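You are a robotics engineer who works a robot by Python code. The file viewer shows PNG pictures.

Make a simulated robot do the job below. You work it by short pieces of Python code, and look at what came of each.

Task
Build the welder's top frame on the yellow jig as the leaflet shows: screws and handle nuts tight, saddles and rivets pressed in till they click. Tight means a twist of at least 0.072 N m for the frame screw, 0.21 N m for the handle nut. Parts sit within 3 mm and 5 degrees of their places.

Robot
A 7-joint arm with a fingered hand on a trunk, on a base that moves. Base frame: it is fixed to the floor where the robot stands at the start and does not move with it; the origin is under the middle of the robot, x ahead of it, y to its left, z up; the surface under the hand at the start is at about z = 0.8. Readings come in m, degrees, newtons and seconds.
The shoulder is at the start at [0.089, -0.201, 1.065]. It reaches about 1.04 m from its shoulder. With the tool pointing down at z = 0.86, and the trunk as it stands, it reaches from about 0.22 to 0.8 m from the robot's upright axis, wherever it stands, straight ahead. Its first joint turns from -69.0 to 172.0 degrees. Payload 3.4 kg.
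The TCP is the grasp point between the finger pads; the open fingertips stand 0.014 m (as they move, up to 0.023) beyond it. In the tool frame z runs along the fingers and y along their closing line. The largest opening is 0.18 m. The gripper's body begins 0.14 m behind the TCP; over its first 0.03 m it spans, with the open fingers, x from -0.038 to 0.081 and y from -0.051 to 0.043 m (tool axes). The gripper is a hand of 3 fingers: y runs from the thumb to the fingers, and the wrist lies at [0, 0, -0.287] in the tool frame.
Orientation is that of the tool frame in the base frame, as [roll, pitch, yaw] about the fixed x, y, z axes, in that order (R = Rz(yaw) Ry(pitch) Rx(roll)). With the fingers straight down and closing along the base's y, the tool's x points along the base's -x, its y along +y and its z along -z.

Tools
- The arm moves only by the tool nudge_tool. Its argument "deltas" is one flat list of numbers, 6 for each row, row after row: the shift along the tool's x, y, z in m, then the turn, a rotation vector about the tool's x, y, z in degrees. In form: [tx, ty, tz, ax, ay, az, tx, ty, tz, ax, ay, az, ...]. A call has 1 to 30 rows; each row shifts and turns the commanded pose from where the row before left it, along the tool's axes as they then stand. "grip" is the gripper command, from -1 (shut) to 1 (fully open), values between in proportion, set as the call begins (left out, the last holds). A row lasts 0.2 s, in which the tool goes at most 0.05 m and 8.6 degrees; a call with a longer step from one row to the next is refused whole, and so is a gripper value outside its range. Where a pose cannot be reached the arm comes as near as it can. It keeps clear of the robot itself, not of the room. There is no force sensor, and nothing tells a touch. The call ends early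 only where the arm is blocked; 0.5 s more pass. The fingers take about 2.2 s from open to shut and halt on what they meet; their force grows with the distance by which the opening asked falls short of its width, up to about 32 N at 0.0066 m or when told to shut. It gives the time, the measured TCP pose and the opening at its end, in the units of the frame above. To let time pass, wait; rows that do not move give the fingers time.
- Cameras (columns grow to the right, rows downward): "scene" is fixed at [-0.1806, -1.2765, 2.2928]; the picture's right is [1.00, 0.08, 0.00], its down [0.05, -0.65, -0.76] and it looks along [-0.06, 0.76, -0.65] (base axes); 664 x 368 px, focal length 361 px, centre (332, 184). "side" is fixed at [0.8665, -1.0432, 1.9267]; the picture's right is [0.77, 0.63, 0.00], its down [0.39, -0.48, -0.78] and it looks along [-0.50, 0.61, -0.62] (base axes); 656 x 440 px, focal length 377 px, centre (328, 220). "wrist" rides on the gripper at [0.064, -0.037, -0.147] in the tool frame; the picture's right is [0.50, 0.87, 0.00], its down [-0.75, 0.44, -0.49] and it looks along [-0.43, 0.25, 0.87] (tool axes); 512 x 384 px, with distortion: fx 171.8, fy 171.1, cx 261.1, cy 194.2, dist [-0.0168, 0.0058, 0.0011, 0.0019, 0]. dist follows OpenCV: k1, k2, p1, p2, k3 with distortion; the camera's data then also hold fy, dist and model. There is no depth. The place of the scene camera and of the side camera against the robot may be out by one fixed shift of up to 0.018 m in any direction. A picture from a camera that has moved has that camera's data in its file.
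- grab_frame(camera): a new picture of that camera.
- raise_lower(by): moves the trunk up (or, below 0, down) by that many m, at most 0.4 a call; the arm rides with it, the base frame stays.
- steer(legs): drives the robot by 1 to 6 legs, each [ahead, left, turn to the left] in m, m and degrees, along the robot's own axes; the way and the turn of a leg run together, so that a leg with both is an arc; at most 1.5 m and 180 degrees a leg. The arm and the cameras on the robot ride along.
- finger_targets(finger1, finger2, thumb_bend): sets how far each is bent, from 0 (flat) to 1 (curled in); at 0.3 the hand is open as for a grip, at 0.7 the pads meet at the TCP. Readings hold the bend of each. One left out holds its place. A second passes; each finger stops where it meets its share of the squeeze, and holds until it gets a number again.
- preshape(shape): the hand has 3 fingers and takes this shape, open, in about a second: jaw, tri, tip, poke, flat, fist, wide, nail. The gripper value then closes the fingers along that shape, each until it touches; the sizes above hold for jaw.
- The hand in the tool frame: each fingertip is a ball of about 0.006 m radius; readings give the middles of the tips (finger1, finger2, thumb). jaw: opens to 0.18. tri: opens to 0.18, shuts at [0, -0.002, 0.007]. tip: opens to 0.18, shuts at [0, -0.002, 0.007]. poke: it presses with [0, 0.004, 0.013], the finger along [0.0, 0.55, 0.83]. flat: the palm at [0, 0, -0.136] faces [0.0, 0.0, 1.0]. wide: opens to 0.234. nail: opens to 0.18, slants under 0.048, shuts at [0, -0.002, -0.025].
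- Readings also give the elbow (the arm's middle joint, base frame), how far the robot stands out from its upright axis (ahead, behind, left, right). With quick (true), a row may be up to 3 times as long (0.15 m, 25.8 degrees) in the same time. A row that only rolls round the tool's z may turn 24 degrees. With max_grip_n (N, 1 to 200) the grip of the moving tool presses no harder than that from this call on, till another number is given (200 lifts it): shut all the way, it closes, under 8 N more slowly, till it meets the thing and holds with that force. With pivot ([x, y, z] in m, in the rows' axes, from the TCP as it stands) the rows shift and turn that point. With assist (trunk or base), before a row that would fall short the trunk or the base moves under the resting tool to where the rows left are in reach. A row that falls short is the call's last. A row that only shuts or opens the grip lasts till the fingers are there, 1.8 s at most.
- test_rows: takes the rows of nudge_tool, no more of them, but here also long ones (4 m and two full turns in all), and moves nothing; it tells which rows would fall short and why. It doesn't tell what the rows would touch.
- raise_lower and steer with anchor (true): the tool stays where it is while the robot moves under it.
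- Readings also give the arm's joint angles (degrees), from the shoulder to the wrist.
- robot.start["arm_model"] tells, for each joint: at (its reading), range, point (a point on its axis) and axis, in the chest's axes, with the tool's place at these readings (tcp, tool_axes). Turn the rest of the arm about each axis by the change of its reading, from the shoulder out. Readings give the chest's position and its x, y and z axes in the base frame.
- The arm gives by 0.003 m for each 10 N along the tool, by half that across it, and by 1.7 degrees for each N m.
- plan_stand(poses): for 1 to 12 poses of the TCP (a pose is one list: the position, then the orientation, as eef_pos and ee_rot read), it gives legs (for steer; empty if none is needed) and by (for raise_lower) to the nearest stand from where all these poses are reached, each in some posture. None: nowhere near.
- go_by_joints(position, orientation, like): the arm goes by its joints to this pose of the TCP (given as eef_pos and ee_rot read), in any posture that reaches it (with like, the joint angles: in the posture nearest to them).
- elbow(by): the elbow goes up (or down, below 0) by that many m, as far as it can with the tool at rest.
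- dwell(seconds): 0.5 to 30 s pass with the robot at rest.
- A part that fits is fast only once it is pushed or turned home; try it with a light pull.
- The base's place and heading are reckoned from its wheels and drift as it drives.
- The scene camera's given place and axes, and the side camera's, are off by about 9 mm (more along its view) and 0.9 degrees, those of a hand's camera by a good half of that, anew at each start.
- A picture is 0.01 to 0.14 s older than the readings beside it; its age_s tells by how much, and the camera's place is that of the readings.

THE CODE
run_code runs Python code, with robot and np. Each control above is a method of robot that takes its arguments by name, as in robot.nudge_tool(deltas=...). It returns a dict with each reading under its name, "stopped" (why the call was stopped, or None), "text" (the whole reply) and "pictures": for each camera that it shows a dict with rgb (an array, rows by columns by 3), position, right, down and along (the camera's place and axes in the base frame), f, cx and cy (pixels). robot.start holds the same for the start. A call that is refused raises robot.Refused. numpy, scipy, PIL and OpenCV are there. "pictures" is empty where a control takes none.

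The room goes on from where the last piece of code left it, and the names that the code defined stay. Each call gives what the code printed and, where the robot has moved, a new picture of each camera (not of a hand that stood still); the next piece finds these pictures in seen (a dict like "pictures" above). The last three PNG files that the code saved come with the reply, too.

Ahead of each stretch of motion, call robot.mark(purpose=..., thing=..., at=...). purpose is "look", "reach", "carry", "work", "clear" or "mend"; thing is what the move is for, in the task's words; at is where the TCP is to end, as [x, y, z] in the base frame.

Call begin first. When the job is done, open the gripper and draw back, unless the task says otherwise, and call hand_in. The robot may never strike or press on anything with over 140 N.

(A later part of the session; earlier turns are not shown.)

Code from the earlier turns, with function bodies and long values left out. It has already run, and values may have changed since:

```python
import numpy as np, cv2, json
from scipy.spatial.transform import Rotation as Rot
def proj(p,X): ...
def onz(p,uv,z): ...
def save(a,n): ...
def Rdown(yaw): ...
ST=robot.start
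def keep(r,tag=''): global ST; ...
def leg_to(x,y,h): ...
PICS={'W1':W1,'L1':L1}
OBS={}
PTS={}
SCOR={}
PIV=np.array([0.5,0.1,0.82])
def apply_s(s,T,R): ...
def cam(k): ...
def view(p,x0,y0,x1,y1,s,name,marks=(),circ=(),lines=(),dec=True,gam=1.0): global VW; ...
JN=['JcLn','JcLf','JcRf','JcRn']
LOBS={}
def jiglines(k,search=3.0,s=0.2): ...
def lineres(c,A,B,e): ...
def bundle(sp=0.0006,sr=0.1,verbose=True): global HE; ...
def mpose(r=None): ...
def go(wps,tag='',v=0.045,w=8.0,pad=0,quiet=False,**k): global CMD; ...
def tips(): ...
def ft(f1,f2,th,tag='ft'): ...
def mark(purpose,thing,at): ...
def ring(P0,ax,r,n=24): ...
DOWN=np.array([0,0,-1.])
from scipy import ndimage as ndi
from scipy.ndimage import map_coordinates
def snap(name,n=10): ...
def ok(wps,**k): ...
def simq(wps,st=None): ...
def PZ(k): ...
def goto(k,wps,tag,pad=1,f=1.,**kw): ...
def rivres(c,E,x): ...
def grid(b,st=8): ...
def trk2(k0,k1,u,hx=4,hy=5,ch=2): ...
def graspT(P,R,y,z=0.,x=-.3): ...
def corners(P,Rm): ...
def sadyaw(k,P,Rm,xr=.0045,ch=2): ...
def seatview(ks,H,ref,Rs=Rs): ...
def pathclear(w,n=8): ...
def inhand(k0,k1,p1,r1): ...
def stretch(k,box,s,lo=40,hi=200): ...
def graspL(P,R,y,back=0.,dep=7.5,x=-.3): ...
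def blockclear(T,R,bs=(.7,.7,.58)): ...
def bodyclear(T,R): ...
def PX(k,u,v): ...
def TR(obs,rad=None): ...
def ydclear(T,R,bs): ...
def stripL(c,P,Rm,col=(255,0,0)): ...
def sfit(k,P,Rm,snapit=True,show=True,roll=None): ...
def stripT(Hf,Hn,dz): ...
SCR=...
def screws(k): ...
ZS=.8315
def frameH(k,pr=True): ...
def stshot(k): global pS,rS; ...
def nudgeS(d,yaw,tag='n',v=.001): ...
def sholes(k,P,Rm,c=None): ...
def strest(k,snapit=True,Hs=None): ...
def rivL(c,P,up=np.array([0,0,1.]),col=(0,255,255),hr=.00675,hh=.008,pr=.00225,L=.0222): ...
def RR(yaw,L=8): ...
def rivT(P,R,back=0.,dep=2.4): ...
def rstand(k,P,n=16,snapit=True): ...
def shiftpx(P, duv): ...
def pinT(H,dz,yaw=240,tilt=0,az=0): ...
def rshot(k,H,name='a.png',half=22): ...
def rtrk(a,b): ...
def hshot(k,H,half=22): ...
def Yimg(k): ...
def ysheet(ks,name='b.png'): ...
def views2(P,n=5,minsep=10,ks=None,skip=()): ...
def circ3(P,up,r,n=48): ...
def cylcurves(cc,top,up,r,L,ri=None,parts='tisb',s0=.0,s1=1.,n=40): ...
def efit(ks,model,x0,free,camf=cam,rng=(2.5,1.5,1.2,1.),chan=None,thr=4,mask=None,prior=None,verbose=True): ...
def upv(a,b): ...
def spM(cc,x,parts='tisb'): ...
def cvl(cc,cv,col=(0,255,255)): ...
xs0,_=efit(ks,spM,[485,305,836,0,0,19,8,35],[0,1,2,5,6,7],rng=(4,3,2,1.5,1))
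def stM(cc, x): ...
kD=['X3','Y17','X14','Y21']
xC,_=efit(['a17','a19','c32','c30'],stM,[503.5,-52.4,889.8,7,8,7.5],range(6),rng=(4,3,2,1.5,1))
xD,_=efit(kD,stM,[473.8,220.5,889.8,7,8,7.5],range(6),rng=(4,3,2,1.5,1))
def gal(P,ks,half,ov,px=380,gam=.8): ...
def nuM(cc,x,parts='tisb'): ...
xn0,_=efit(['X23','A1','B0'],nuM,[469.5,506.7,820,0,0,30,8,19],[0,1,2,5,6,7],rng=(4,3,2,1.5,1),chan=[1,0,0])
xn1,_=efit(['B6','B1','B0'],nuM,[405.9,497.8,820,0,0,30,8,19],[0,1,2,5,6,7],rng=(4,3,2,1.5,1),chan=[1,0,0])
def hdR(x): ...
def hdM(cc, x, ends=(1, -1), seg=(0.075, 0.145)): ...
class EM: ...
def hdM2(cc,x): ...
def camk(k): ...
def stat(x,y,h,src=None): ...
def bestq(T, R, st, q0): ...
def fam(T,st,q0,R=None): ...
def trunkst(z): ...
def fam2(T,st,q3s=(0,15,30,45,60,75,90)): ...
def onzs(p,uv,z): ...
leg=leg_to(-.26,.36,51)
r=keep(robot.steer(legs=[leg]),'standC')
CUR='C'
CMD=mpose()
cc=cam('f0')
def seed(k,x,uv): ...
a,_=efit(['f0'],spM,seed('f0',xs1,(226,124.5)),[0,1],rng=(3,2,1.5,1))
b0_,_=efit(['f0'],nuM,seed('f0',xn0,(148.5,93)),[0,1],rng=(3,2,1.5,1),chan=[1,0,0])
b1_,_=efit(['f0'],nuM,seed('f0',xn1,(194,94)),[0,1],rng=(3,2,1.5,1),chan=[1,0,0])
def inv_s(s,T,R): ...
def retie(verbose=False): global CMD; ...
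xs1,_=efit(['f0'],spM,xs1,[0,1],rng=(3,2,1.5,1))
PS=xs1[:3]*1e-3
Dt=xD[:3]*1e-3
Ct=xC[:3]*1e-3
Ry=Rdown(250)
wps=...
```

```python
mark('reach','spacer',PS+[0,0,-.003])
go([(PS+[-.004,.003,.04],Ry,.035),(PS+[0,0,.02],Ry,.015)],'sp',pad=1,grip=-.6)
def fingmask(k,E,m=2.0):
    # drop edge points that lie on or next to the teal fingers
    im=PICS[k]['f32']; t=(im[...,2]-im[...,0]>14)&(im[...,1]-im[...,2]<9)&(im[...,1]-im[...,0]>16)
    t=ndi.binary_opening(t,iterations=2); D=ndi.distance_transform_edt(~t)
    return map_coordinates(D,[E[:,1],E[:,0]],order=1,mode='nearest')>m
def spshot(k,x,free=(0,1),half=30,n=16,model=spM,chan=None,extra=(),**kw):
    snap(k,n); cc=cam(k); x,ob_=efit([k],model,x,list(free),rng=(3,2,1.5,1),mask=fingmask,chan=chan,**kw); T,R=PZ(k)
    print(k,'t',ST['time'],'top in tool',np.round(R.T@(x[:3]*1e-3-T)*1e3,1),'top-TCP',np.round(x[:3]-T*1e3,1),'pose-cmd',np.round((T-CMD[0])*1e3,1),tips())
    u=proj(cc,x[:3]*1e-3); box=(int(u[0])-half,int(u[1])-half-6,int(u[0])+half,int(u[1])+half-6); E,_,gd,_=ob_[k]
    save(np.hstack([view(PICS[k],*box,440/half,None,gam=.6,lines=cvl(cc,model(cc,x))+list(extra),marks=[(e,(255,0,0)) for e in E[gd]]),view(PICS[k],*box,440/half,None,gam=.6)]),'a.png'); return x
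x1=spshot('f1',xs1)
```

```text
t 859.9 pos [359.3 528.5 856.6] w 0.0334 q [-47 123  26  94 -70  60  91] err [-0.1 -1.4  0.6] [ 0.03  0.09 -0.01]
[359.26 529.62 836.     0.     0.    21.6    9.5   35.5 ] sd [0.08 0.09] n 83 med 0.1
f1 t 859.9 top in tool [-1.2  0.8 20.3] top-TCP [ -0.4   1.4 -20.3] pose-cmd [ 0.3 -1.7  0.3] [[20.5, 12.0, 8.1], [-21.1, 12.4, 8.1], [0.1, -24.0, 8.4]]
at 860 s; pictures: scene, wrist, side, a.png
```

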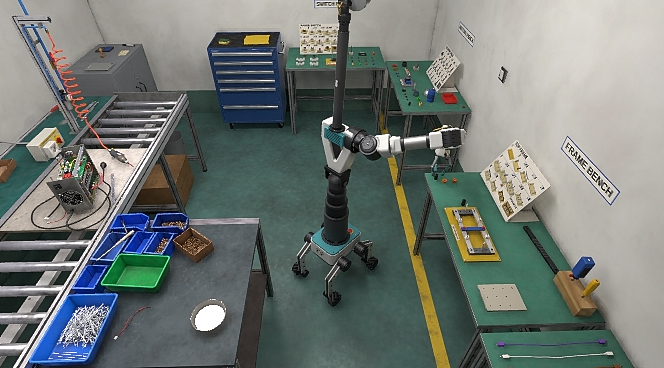

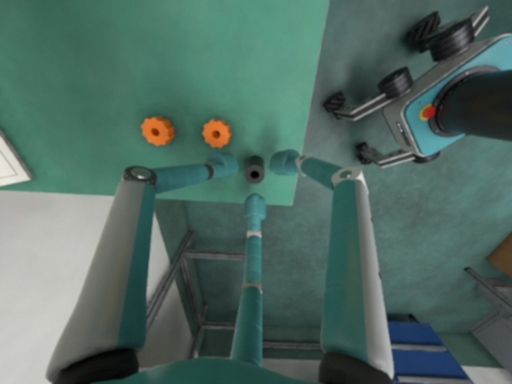

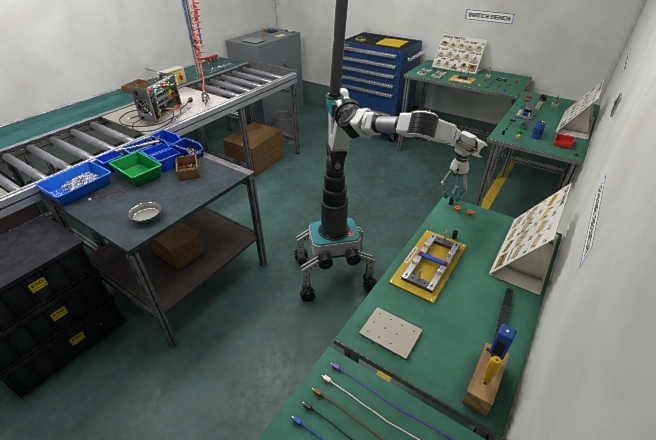

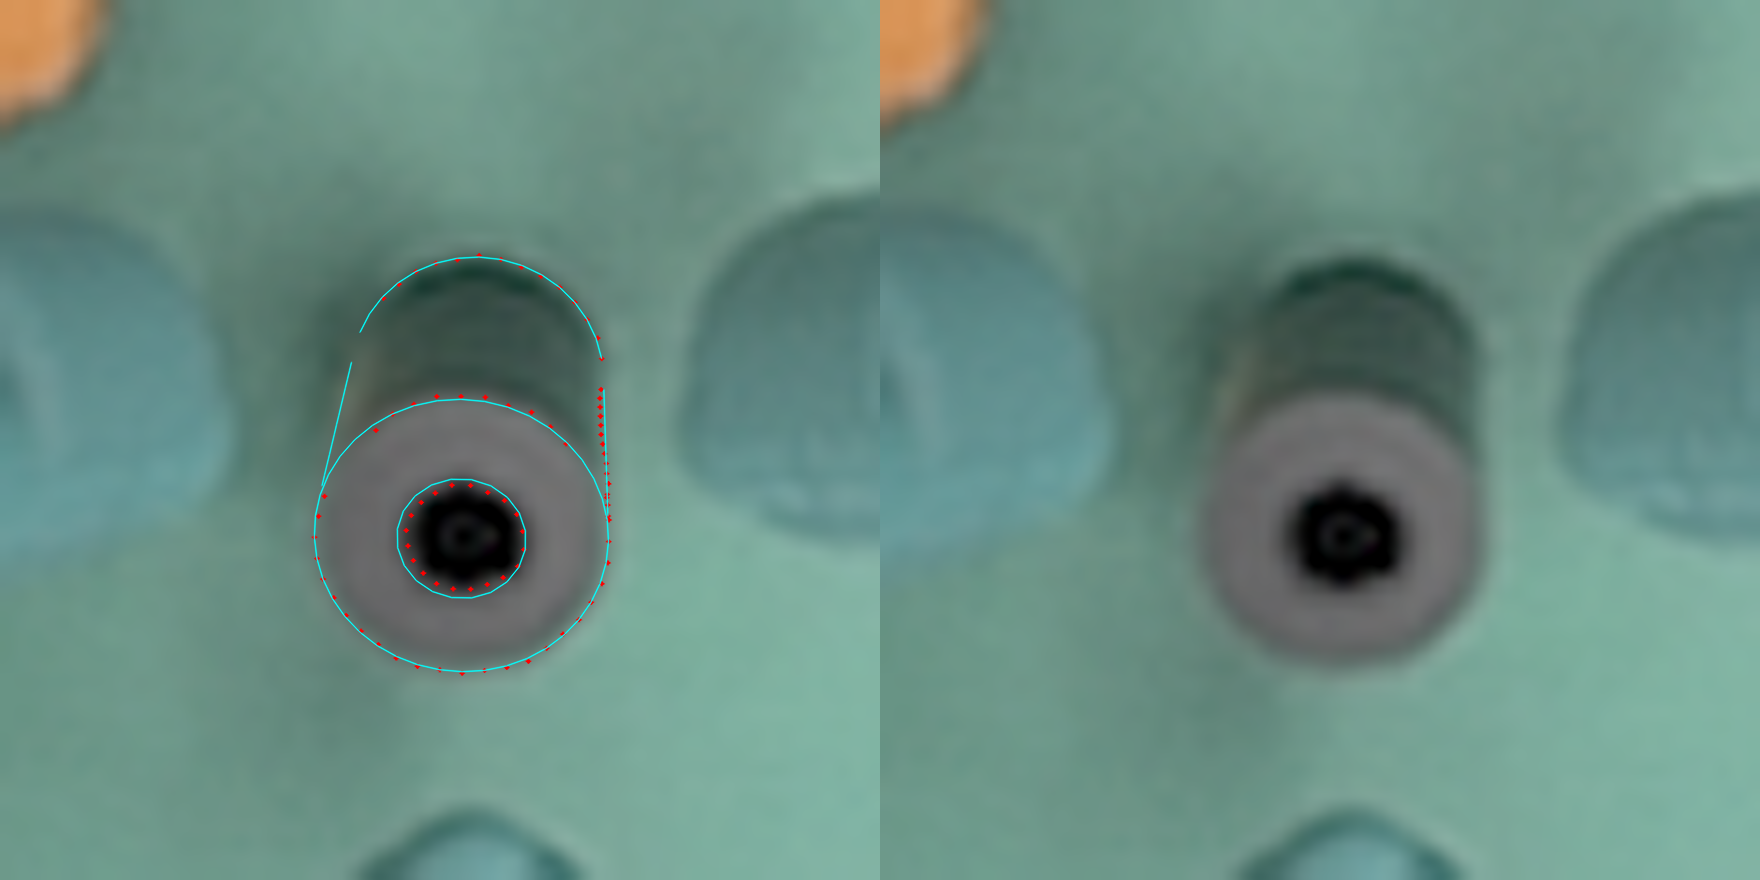

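```python
xs1=x1.copy(); xs1[6]=8.9; PS=xs1[:3]*1e-3
goto('f1',[(PS+[0,0,.003],Ry,.01),(PS+[0,0,-.004],Ry,.007)],'sp',pad=1)
x2=spshot('f2',xs1)
ft(.668,.668,.668)
x3=spshot('f3',x2,(0,1,3,4))
```

```text
t 860.8 pos [358.  530.8 832.7] w 0.0334 q [-51 123  27  93 -71  58  92] err [-1.  -0.5  1.1] [ 0.07  0.17 -0.05]
[358.78 529.81 836.     0.     0.    21.6    8.9   35.5 ] sd [0.07 0.08] n 91 med 0.1
f2 t 860.8 top in tool [ 0.3 -0.6 -2.9] top-TCP [ 0.4 -0.5  2.9] pose-cmd [-0.7 -0.9  1.4] [[20.5, 12.0, 8.1], [-21.1, 12.4, 8.1], [0.1, -24.0, 8.4]]
t 862.2 None w 0.0116 bend [0.66, 0.66, 0.65] tips [[13.4, 6.9, 7.0], [-13.7, 8.3, 6.4], [-0.6, -16.4, 6.6]] err [-1.4 -0.5  0.6]
[357.61 531.55 836.    -2.11   0.92  21.6    8.9   35.5 ] sd [0.1  0.11 1.43 0.55] n 39 med 0.1
f3 t 862.2 top in tool [-1.   0.7 -3.4] top-TCP [-0.3  1.2  3.4] pose-cmd [-1.  -0.9  0.9] [[13.4, 6.9, 7.0], [-13.7, 8.3, 6.4], [-0.6, -16.4, 6.6]]
at 862 s; pictures: scene, wrist, side, a.png
```

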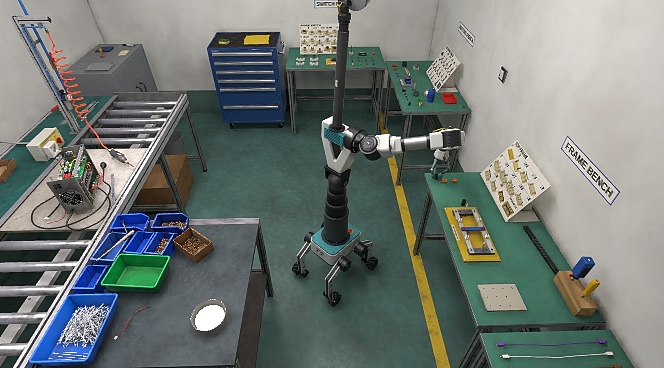

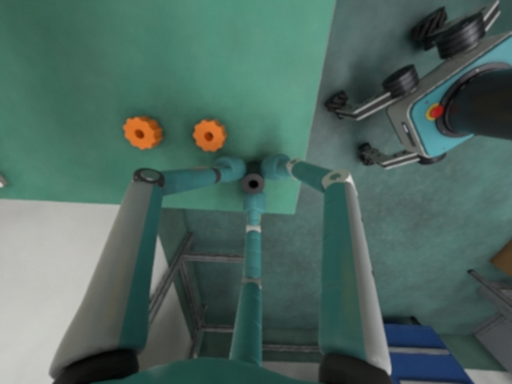

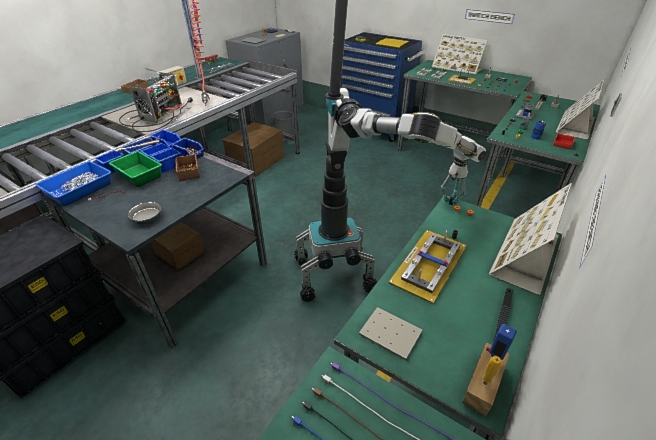

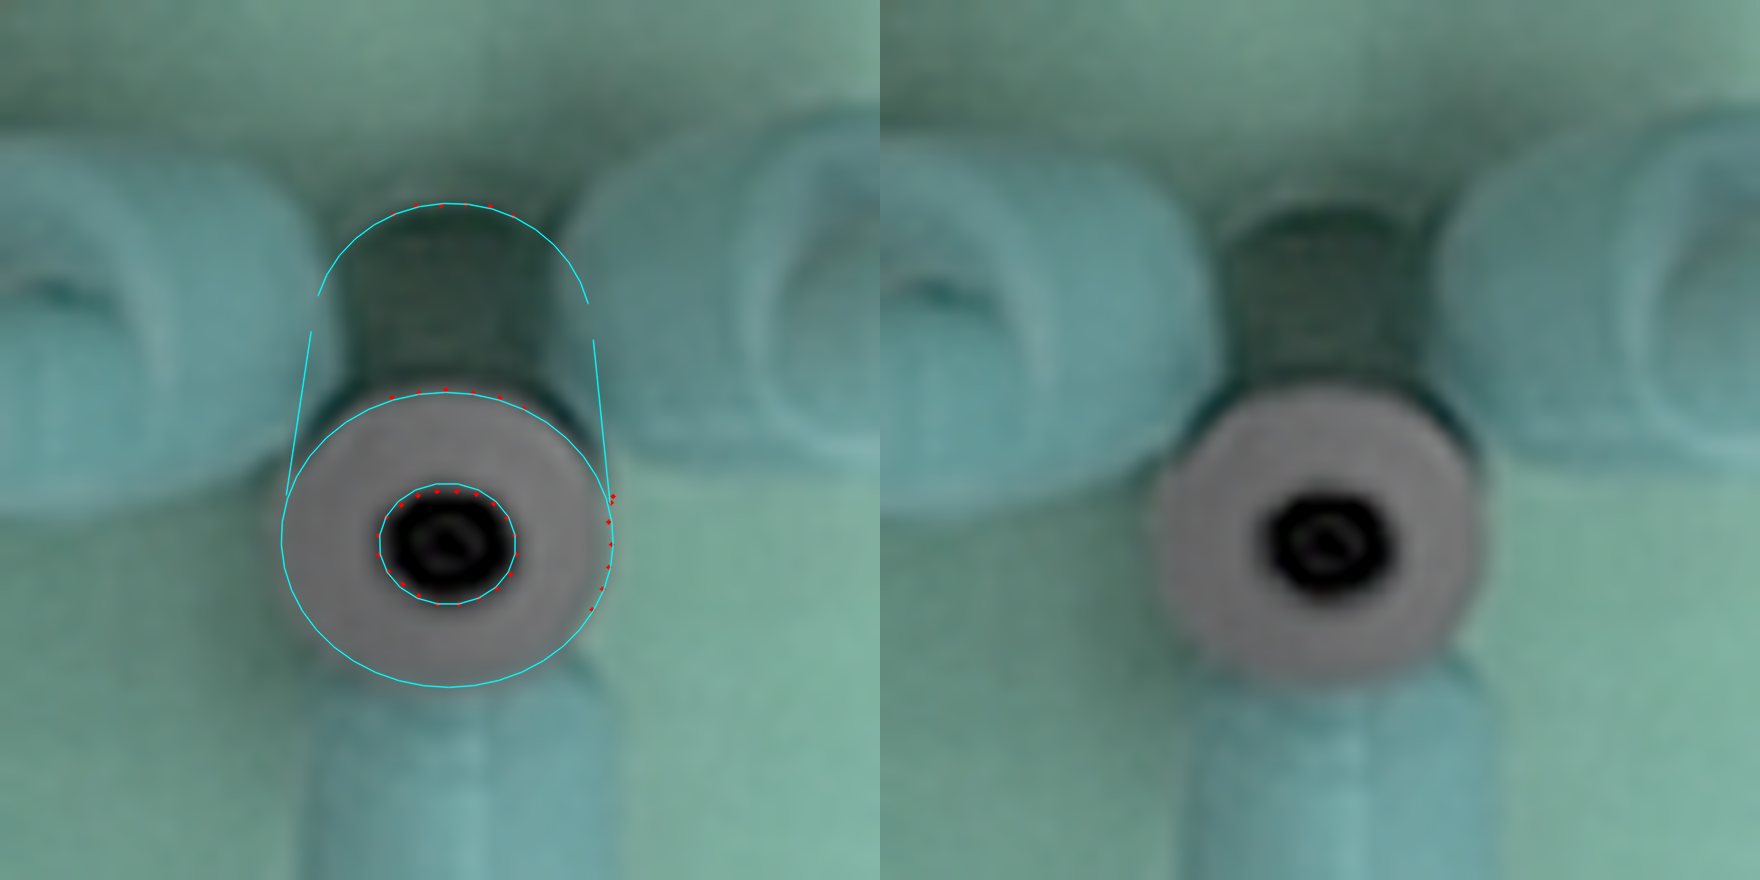

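```python
mark('carry','spacer',Dt+[0,0,-.032])
Tt=Dt+[-.004,.022,.047]
wps=[(CMD[0]+[0,0,.01],Ry,.01),(CMD[0]+[.005,-.015,.06],Ry,.03),(np.array([.44,.33,.938]),Ry,.045),(Tt,Ry,.03)]
go(wps,'csp',pad=1)
snap('f4',24); print(jiglines('f4',search=6))
cc=cam('f4'); u=proj(cc,Dt); print(u)
view(PICS['f4'],150,20,400,230,6,'a.png',gam=.8,lines=cvl(cc,stM(cc,xD))+[(proj(cc,np.array([PTS[n] for n in JN+JN[:1]])),(255,0,0))]); pass
```

```text
t 865.2 pos [469.3 241.7 938.6] w 0.0119 q [ -20   74   47   86 -107  110   54] err [-0.9 -0.5  0.2] [0.35 0.09 0.09]
JcLn-JcLf:9 JcLf-JcRf:34 JcRn-JcLn:23 
[253.42050569 146.97351882]
at 865 s; pictures: scene, wrist, side, a.png
```

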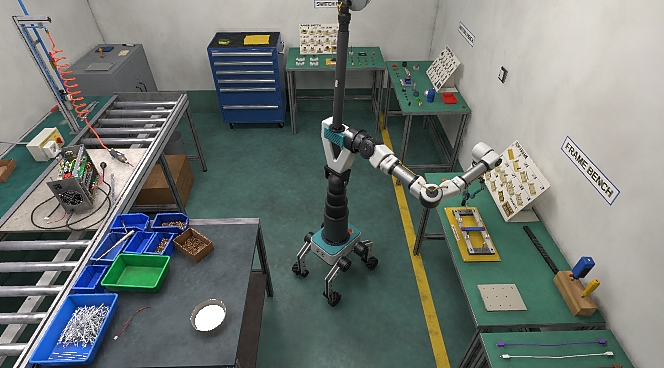

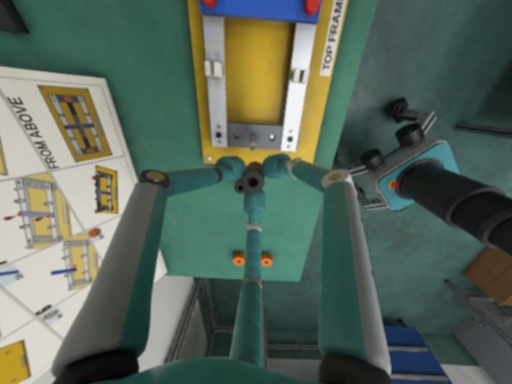

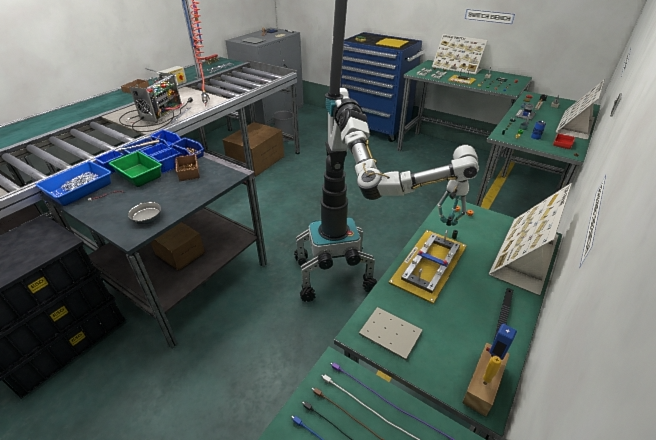

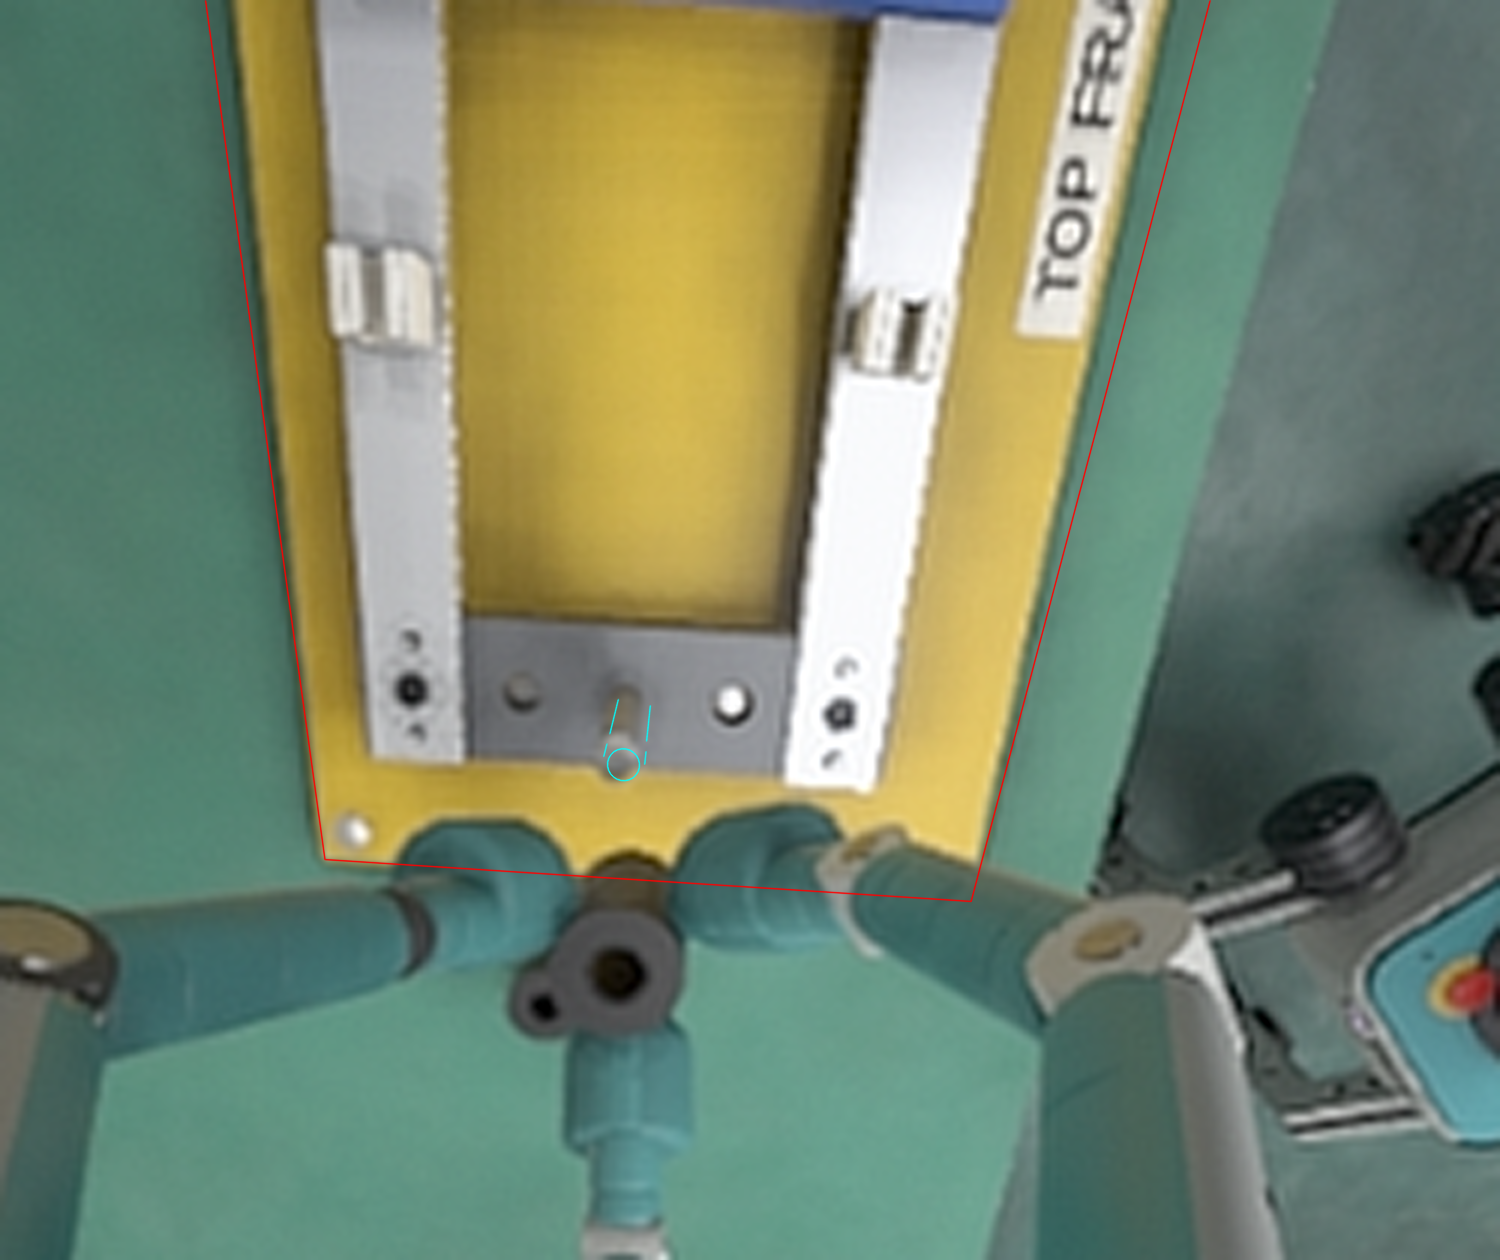

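```python
retie(['f4']); print(jiglines('f4')); retie(['f4'])
cc=cam('f4')
xd,_=efit(['f4'],stM,xD,[0,1],rng=(2,1.5,1),thr=3)
T3,R3=PZ('f3'); pS=R3.T@(x3[:3]*1e-3-T3)
def inhand(k,p,x):  # seed from a tool-frame top point
    T,R=PZ(k); y=np.array(x,float); y[:3]=(T+R@p)*1e3; return y
x4,ob_=efit(['f4'],spM,inhand('f4',pS,x3),[0,1,3,4],rng=(2,1.5,1),mask=fingmask)
u=proj(cc,Dt); E,_,gd,_=ob_['f4']
save(np.hstack([view(PICS['f4'],228,128,280,200,14,None,gam=.7,lines=cvl(cc,stM(cc,xd))+cvl(cc,spM(cc,x4)),marks=[(e,(255,0,0)) for e in E[gd]]),view(PICS['f4'],228,128,280,200,14,None,gam=.7)]),'a.png')
```

```text
HE [ 0.97  9.33 -4.87] [ 0.273 -0.259  0.048] cost 835.3 3302 ('C', [3.4, 0.8, 0.1], [-0.01, 0.01, 0.12])
f4 n 0 rms 0.00 d [0.4 0.4 0.1] [ 0.    0.03 -0.07] sd [0.5 0.5 0.5] [] lines [[5.6, -0.3], [-0.1, 0.1], [-0.1, 0.0]]
JcLn-JcLf:8 JcLf-JcRf:34 JcRn-JcLn:23 
HE [ 0.97  9.33 -4.87] [ 0.273 -0.259  0.048] cost 813.3 3302 ('C', [3.6, 0.8, 0.1], [-0.0, 0.0, 0.17])
f4 n 0 rms 0.00 d [0.2 0.3 0.1] [ 0.01  0.01 -0.05] sd [0.5 0.5 0.5] [] lines [[3.5, -0.3], [-0.0, 0.0], [-0.0, -0.0]]
[474.72 221.56 891.4    6.12   8.03   7.84] sd [0.13 0.18] n 53 med 0.12
[468.82 241.22 941.48   1.97  -3.91  21.6    8.9   35.5 ] sd [0.09 0.11 0.42 0.32] n 53 med 0.11
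at 865 s; pictures: a.png
```

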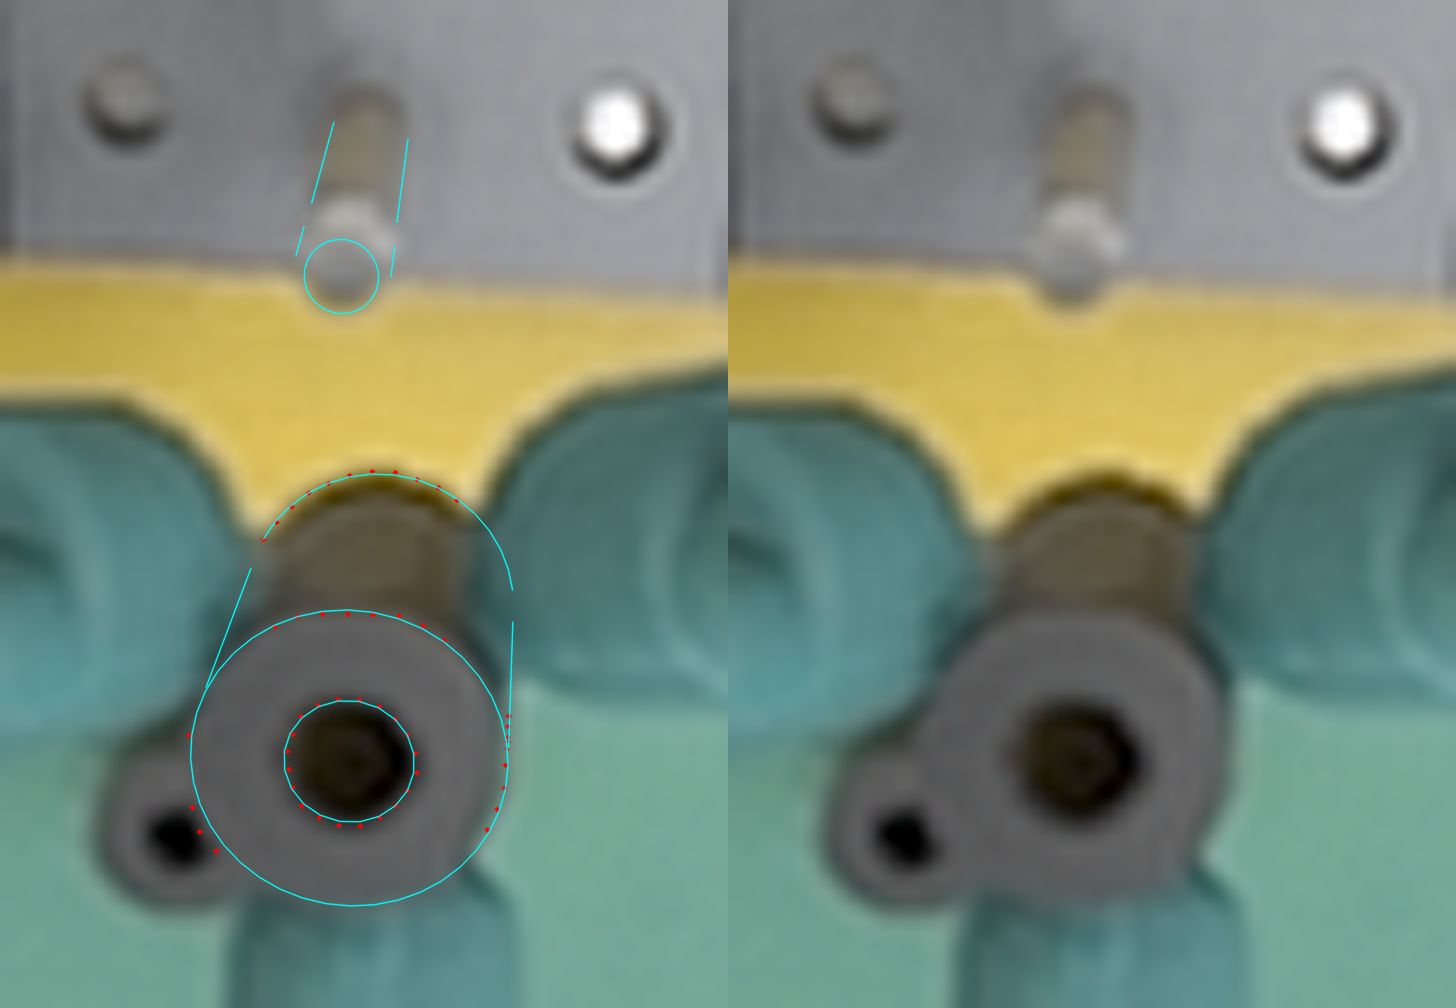

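```python
del LOBS[('f4','JcLn','JcLf')]; retie(['f4'])
cc=cam('f4'); print(SCR,ZS)
def scr(k): cc=cam(k); return {n:onz(cc,u,ZS) for n,u in screws(k).items()}
s4=scr('f4'); print({n:np.round((s4[n]-SCR[n])*1e3,2) for n in s4})
xd,_=efit(['f4'],stM,xD,[0,1],rng=(2,1.5,1),thr=3)
x4,_=efit(['f4'],spM,inhand('f4',pS,x4),[0,1,3,4],rng=(2,1.5,1),mask=fingmask)
mid=(s4['FL']+s4['NL'])/2; print('stud - mid of screws',xd[:2]-mid[:2]*1e3)
for k in kD+['c21','d14']:
    s=scr(k)
    if 'FL' in s and 'NL' in s: print(k,(s['FL']+s['NL'])/2*1e3)
def held(k,x):
    global pS,uS,bS
    T,R=PZ(k); u=upv(x[3],x[4]); pS=R.T@(x[:3]*1e-3-T); uS=R.T@u; bS=pS-uS*x[7]*1e-3
def botT(P,dz,yaw=250):
    R=Rdown(yaw); v=R@uS; R=Rot.from_rotvec(np.cross(v,[0,0,1])).as_matrix()@R
    return P+[0,0,dz*1e-3]-R@bS,R
held('f4',x4); print(pS*1e3,uS,bS*1e3)
```

```text
HE [ 0.97  9.33 -4.87] [ 0.272 -0.259  0.047] cost 778.1 3300 ('C', [3.7, 0.2, 0.0], [-0.0, -0.0, 0.2])
f4 n 0 rms 0.00 d [0.1 0.  0. ] [ 0.   -0.01 -0.03] sd [0.5 0.6 0.5] [] lines [[0.1, -0.0], [0.0, -0.0]]
{'NR': array([ 0.4511, -0.057 ,  0.8325]), 'FR': array([ 0.5548, -0.0455,  0.8325]), 'NL': array([0.4222, 0.215 , 0.8325]), 'FL': array([0.5255, 0.2263, 0.8325])} 0.8315
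{'NL': array([ 0.99, -0.43, -1.  ]), 'FL': array([ 1.02, -0.36, -1.  ])}
[474.75 220.65 891.4    6.12   8.03   7.84] sd [0.13 0.18] n 52 med 0.11
[468.78 240.34 941.39   1.87  -3.96  21.6    8.9   35.5 ] sd [0.09 0.11 0.43 0.32] n 54 med 0.1
stud - mid of screws [-0.1063989   0.39751483]
d14 [474.33209398 220.50090852 831.5       ]
[ 0.25514305 -0.57433348 -3.31317877] [ 0.04786125 -0.05184935 -0.99750737] [-1.44393145  1.26631834 32.09833273]
at 865 s; pictures: none, as the robot has not moved
```

```python
Dt=np.array([.4748,.22045,.8914])
goto('f4',[botT(Dt+[0,.004,0],9)+(.012,),botT(Dt,4.5)+(.005,)],'csp',pad=1)
def sshot(k,P,pair=('FL','NL'),off=(0,.0002),free=(0,1,3,4),half=32):
    global xcur
    snap(k,24); jiglines(k)
    for l in [l for l in LOBS if l[0]==k]:
        if np.abs(lineres(cam(k),PTS[l[1]],PTS[l[2]],LOBS[l][0])).max()>2: del LOBS[l]
    retie(); cc=cam(k); T,R=PZ(k); s=scr(k)
    if all(n in s for n in pair): Pn=np.r_[(s[pair[0]]+s[pair[1]])[:2]/2+off,P[2]]; print('stud from screws',np.round(Pn*1e3,2),'span %.1f'%(np.linalg.norm(s[pair[0]]-s[pair[1]])*1e3))
    else: Pn=P; print('screws seen',list(s))
    u=R@uS; x0=np.r_[(T+R@pS)*1e3,np.degrees(np.arctan(u[:2]/u[2])),21.6,8.9,35.5]
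    x,ob_=efit([k],spM,x0,list(free),rng=(2,1.5,1),mask=fingmask); b=x[:3]-upv(x[3],x[4])*35.5; xcur=x
    print(k,'t',ST['time'],'bore minus stud',np.round(b-Pn*1e3,2),'tilt',np.round(x[3:5],1),'pose-cmd',np.round((T-CMD[0])*1e3,1),tips())
    uv=proj(cc,x[:3]*1e-3); box=(int(uv[0])-half,int(uv[1])-half-14,int(uv[0])+half,int(uv[1])+half-14); E,_,gd,_=ob_[k]
    L=cvl(cc,spM(cc,x))+cvl(cc,cylcurves(cc,Pn,np.array([0,0,1.]),.0039,.0636,None,'tsb'),(255,0,255))+[(proj(cc,ring(b*1e-3,DOWN,.00445)),(0,255,0))]
    save(np.hstack([view(PICS[k],*box,440/half,None,gam=.7,lines=L,marks=[(e,(255,0,0)) for e in E[gd]]),view(PICS[k],*box,440/half,None,gam=.7)]),'a.png'); return Pn
Dn=sshot('f5',Dt)
```

```text
t 866.4 pos [476.  221.2 929.3] w 0.0119 q [ -28   75   52   87 -109  108   54] err [ 0.8 -0.7  0.9] [-0.1  -0.16  0.15]
screws seen []
[475.03 220.5  932.84  -0.44   0.7   21.6    8.9   35.5 ] sd [0.09 0.09 0.56 0.32] n 64 med 0.1
f5 t 866.4 bore minus stud [ 0.5  -0.38  5.94] tilt [-0.4  0.7] pose-cmd [-0.1 -1.1  1.1] [[14.9, 6.7, 8.1], [-13.1, 7.8, 6.5], [0.1, -14.8, 8.6]]
at 866 s; pictures: scene, wrist, side, a.png
```

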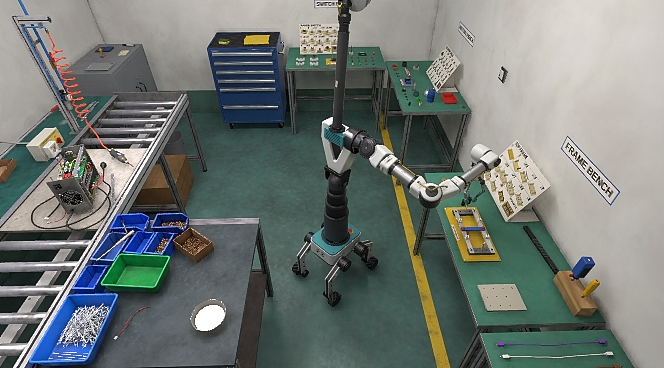

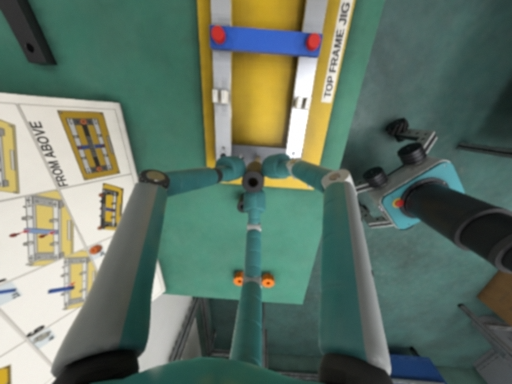

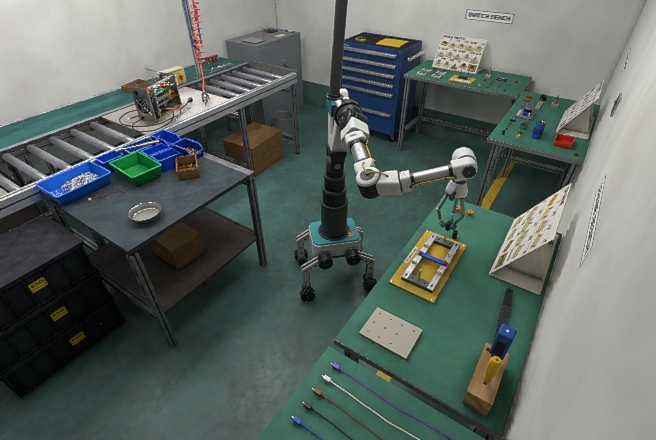

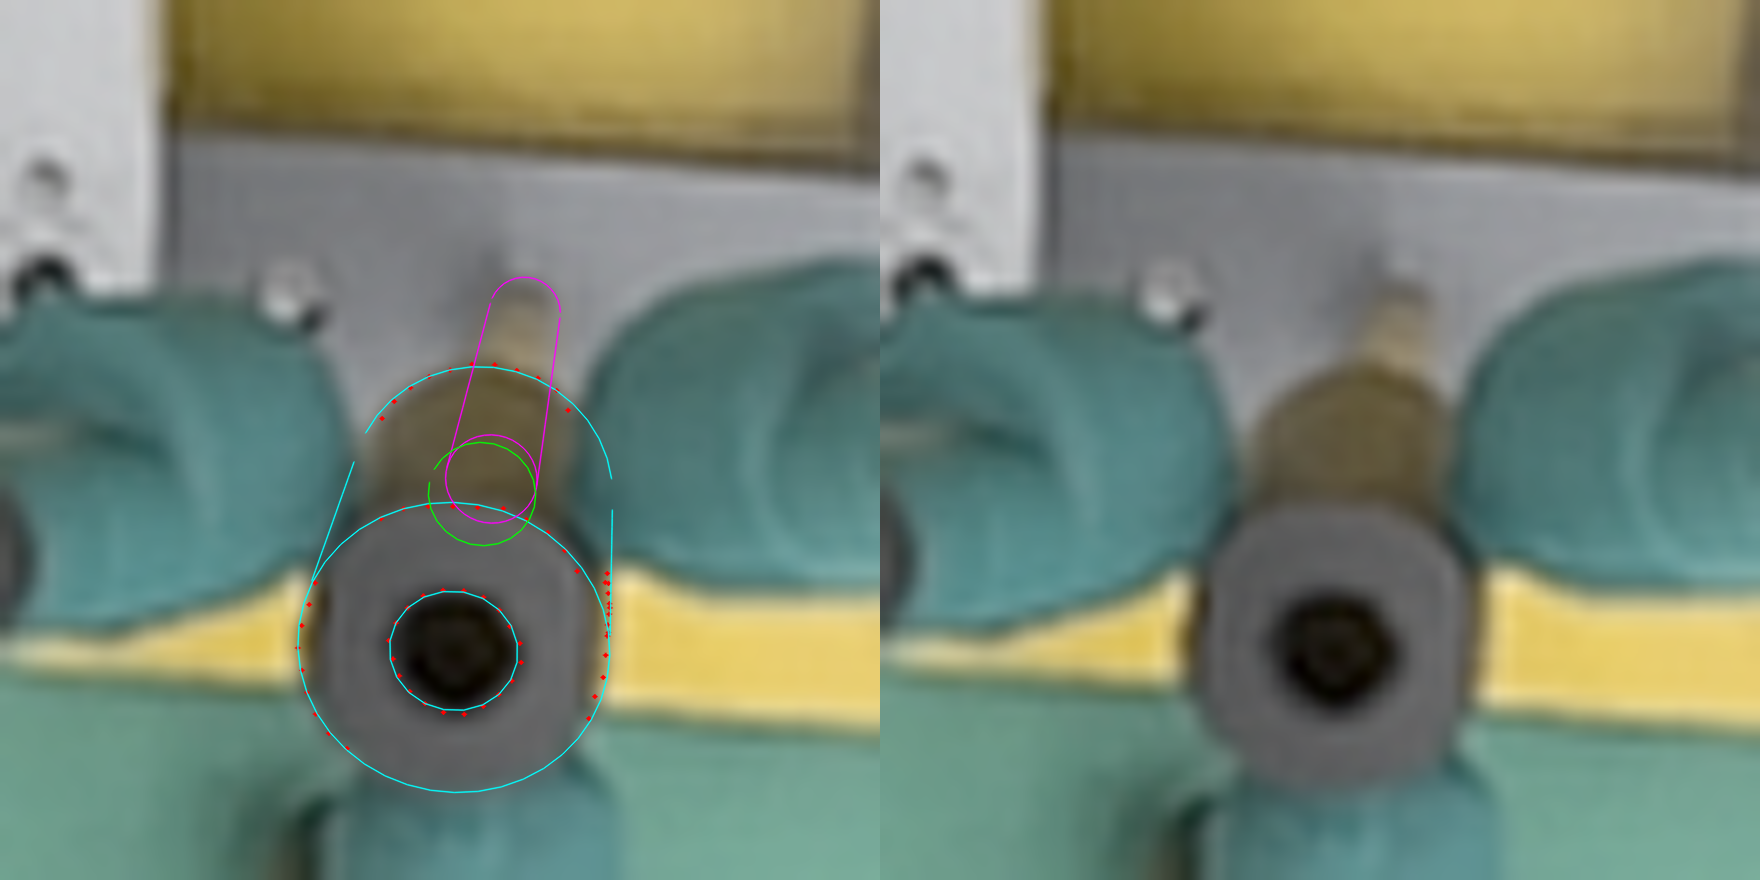

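```python
held('f5',xcur)
go([(CMD[0]+[-.0002,.0003,-.004],CMD[1],.004),(CMD[0]+[-.0002,.0003,-.011],CMD[1],.0025)],'isp',pad=1)
Dn=sshot('f6',Dt)
```

```text
t 868.2 pos [475.3 220.4 917.9] w 0.0119 q [ -28   75   50   87 -110  107   54] err [ 0.6 -1.8  0.5] [-0.1  -0.16  0.15]
screws seen []
[474.07 220.1  921.34   1.38  -0.48  21.6    8.9   35.5 ] sd [0.2  0.16 0.89 0.56] n 29 med 0.26
f6 t 868.2 bore minus stud [-1.58 -0.06 -5.55] tilt [ 1.4 -0.5] pose-cmd [ 0.3 -1.4  0.5] [[12.5, 7.7, 7.2], [-13.6, 7.8, 6.5], [-0.6, -14.9, 7.3]]
at 868 s; pictures: scene, wrist, side, a.png
```

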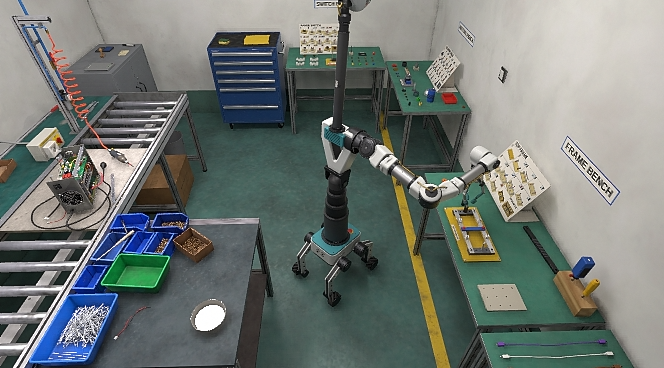

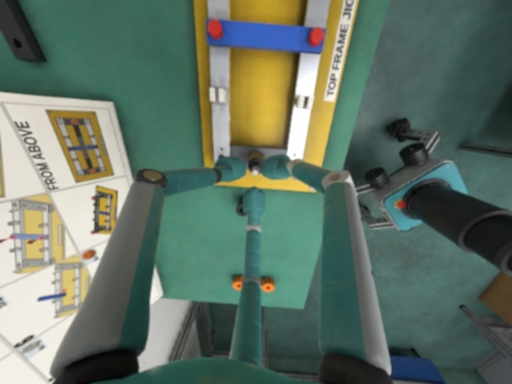

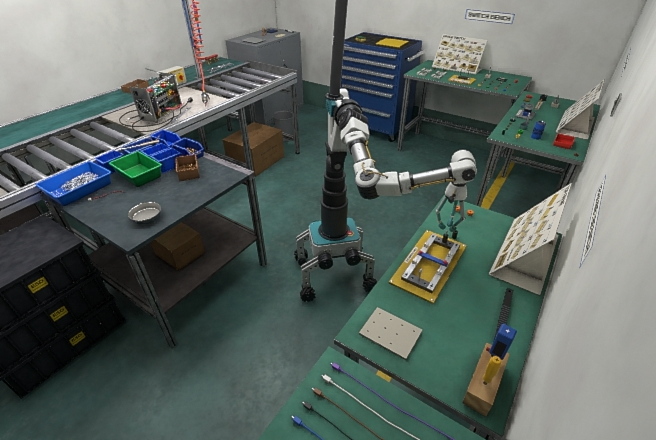

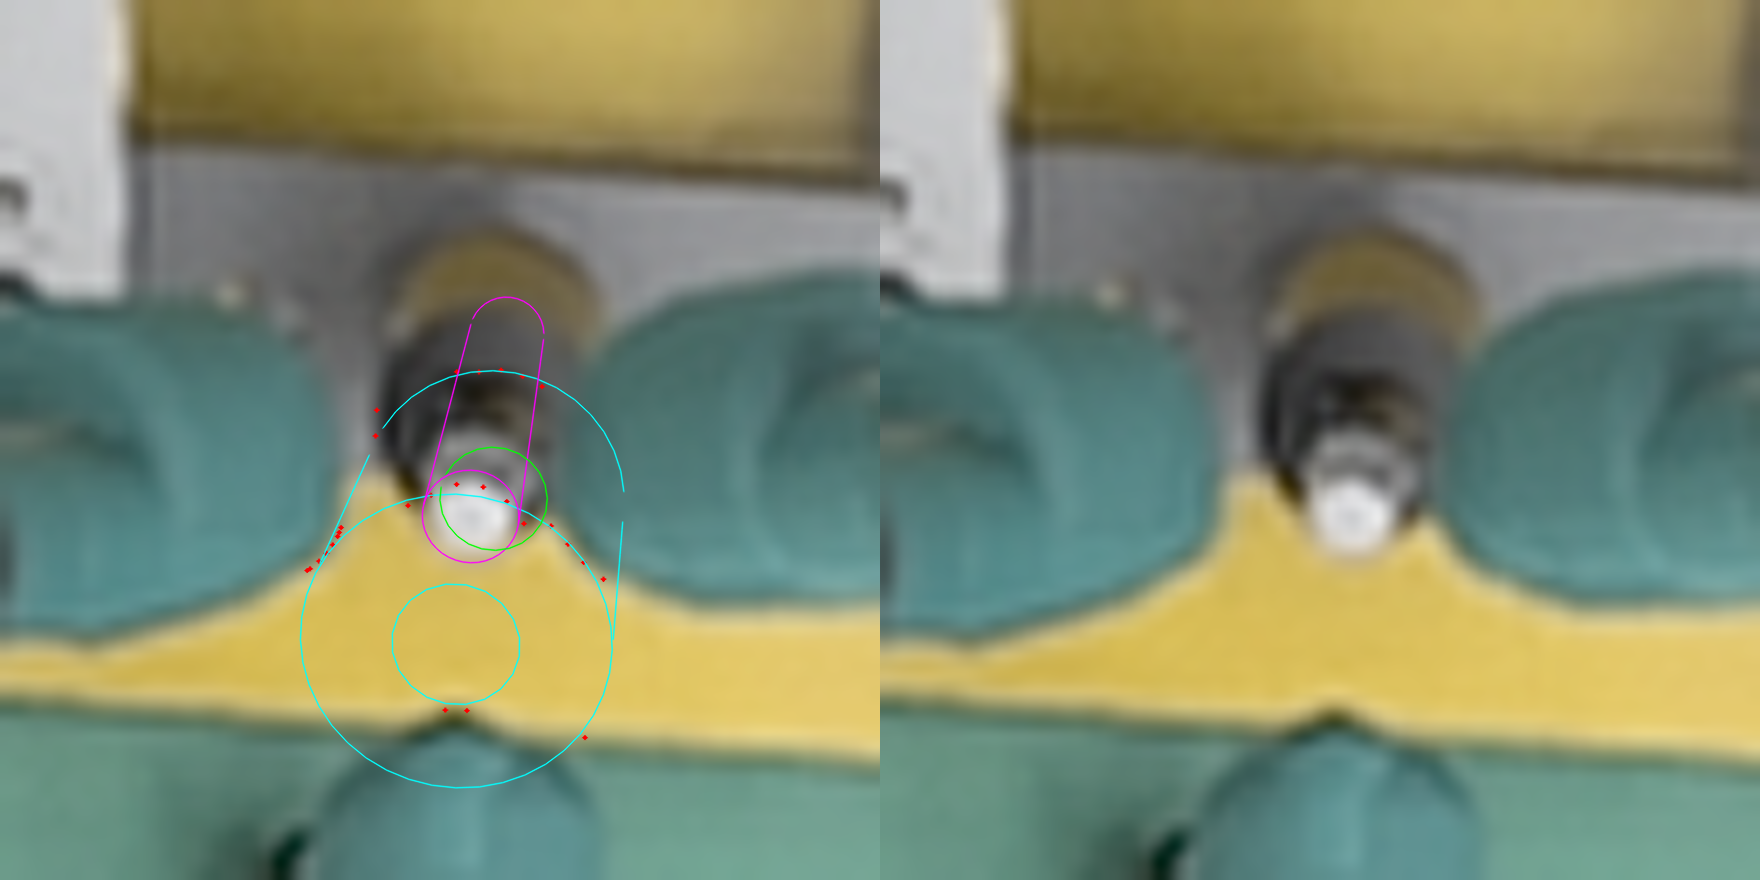

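```python
x,ob_=efit(['f6'],spM,[474.8,220.4,863.3,0,0,21.6,8.9,35.5],[0,1],rng=(2,1.5,1),mask=fingmask,thr=3)
cc=cam('f6'); view(PICS['f6'],232,140,280,188,18,'a.png',gam=.7,lines=cvl(cc,spM(cc,x))+cvl(cc,stM(cc,np.r_[Dt*1e3,xD[3:]]),(255,0,255)))
xs0b,_=efit(['f6','f5'],spM,np.r_[xs0[:6],8.9,35.5],[0,1],rng=(2,1.5,1),mask=fingmask)
```

```text
[474.63 220.28 863.3    0.     0.    21.6    8.9   35.5 ] sd [0.11 0.14] n 58 med 0.13
[485.06 304.51 836.02   0.     0.    21.57   8.9   35.5 ] sd [0.1  0.14] n 83 med 0.11
at 868 s; pictures: a.png
```

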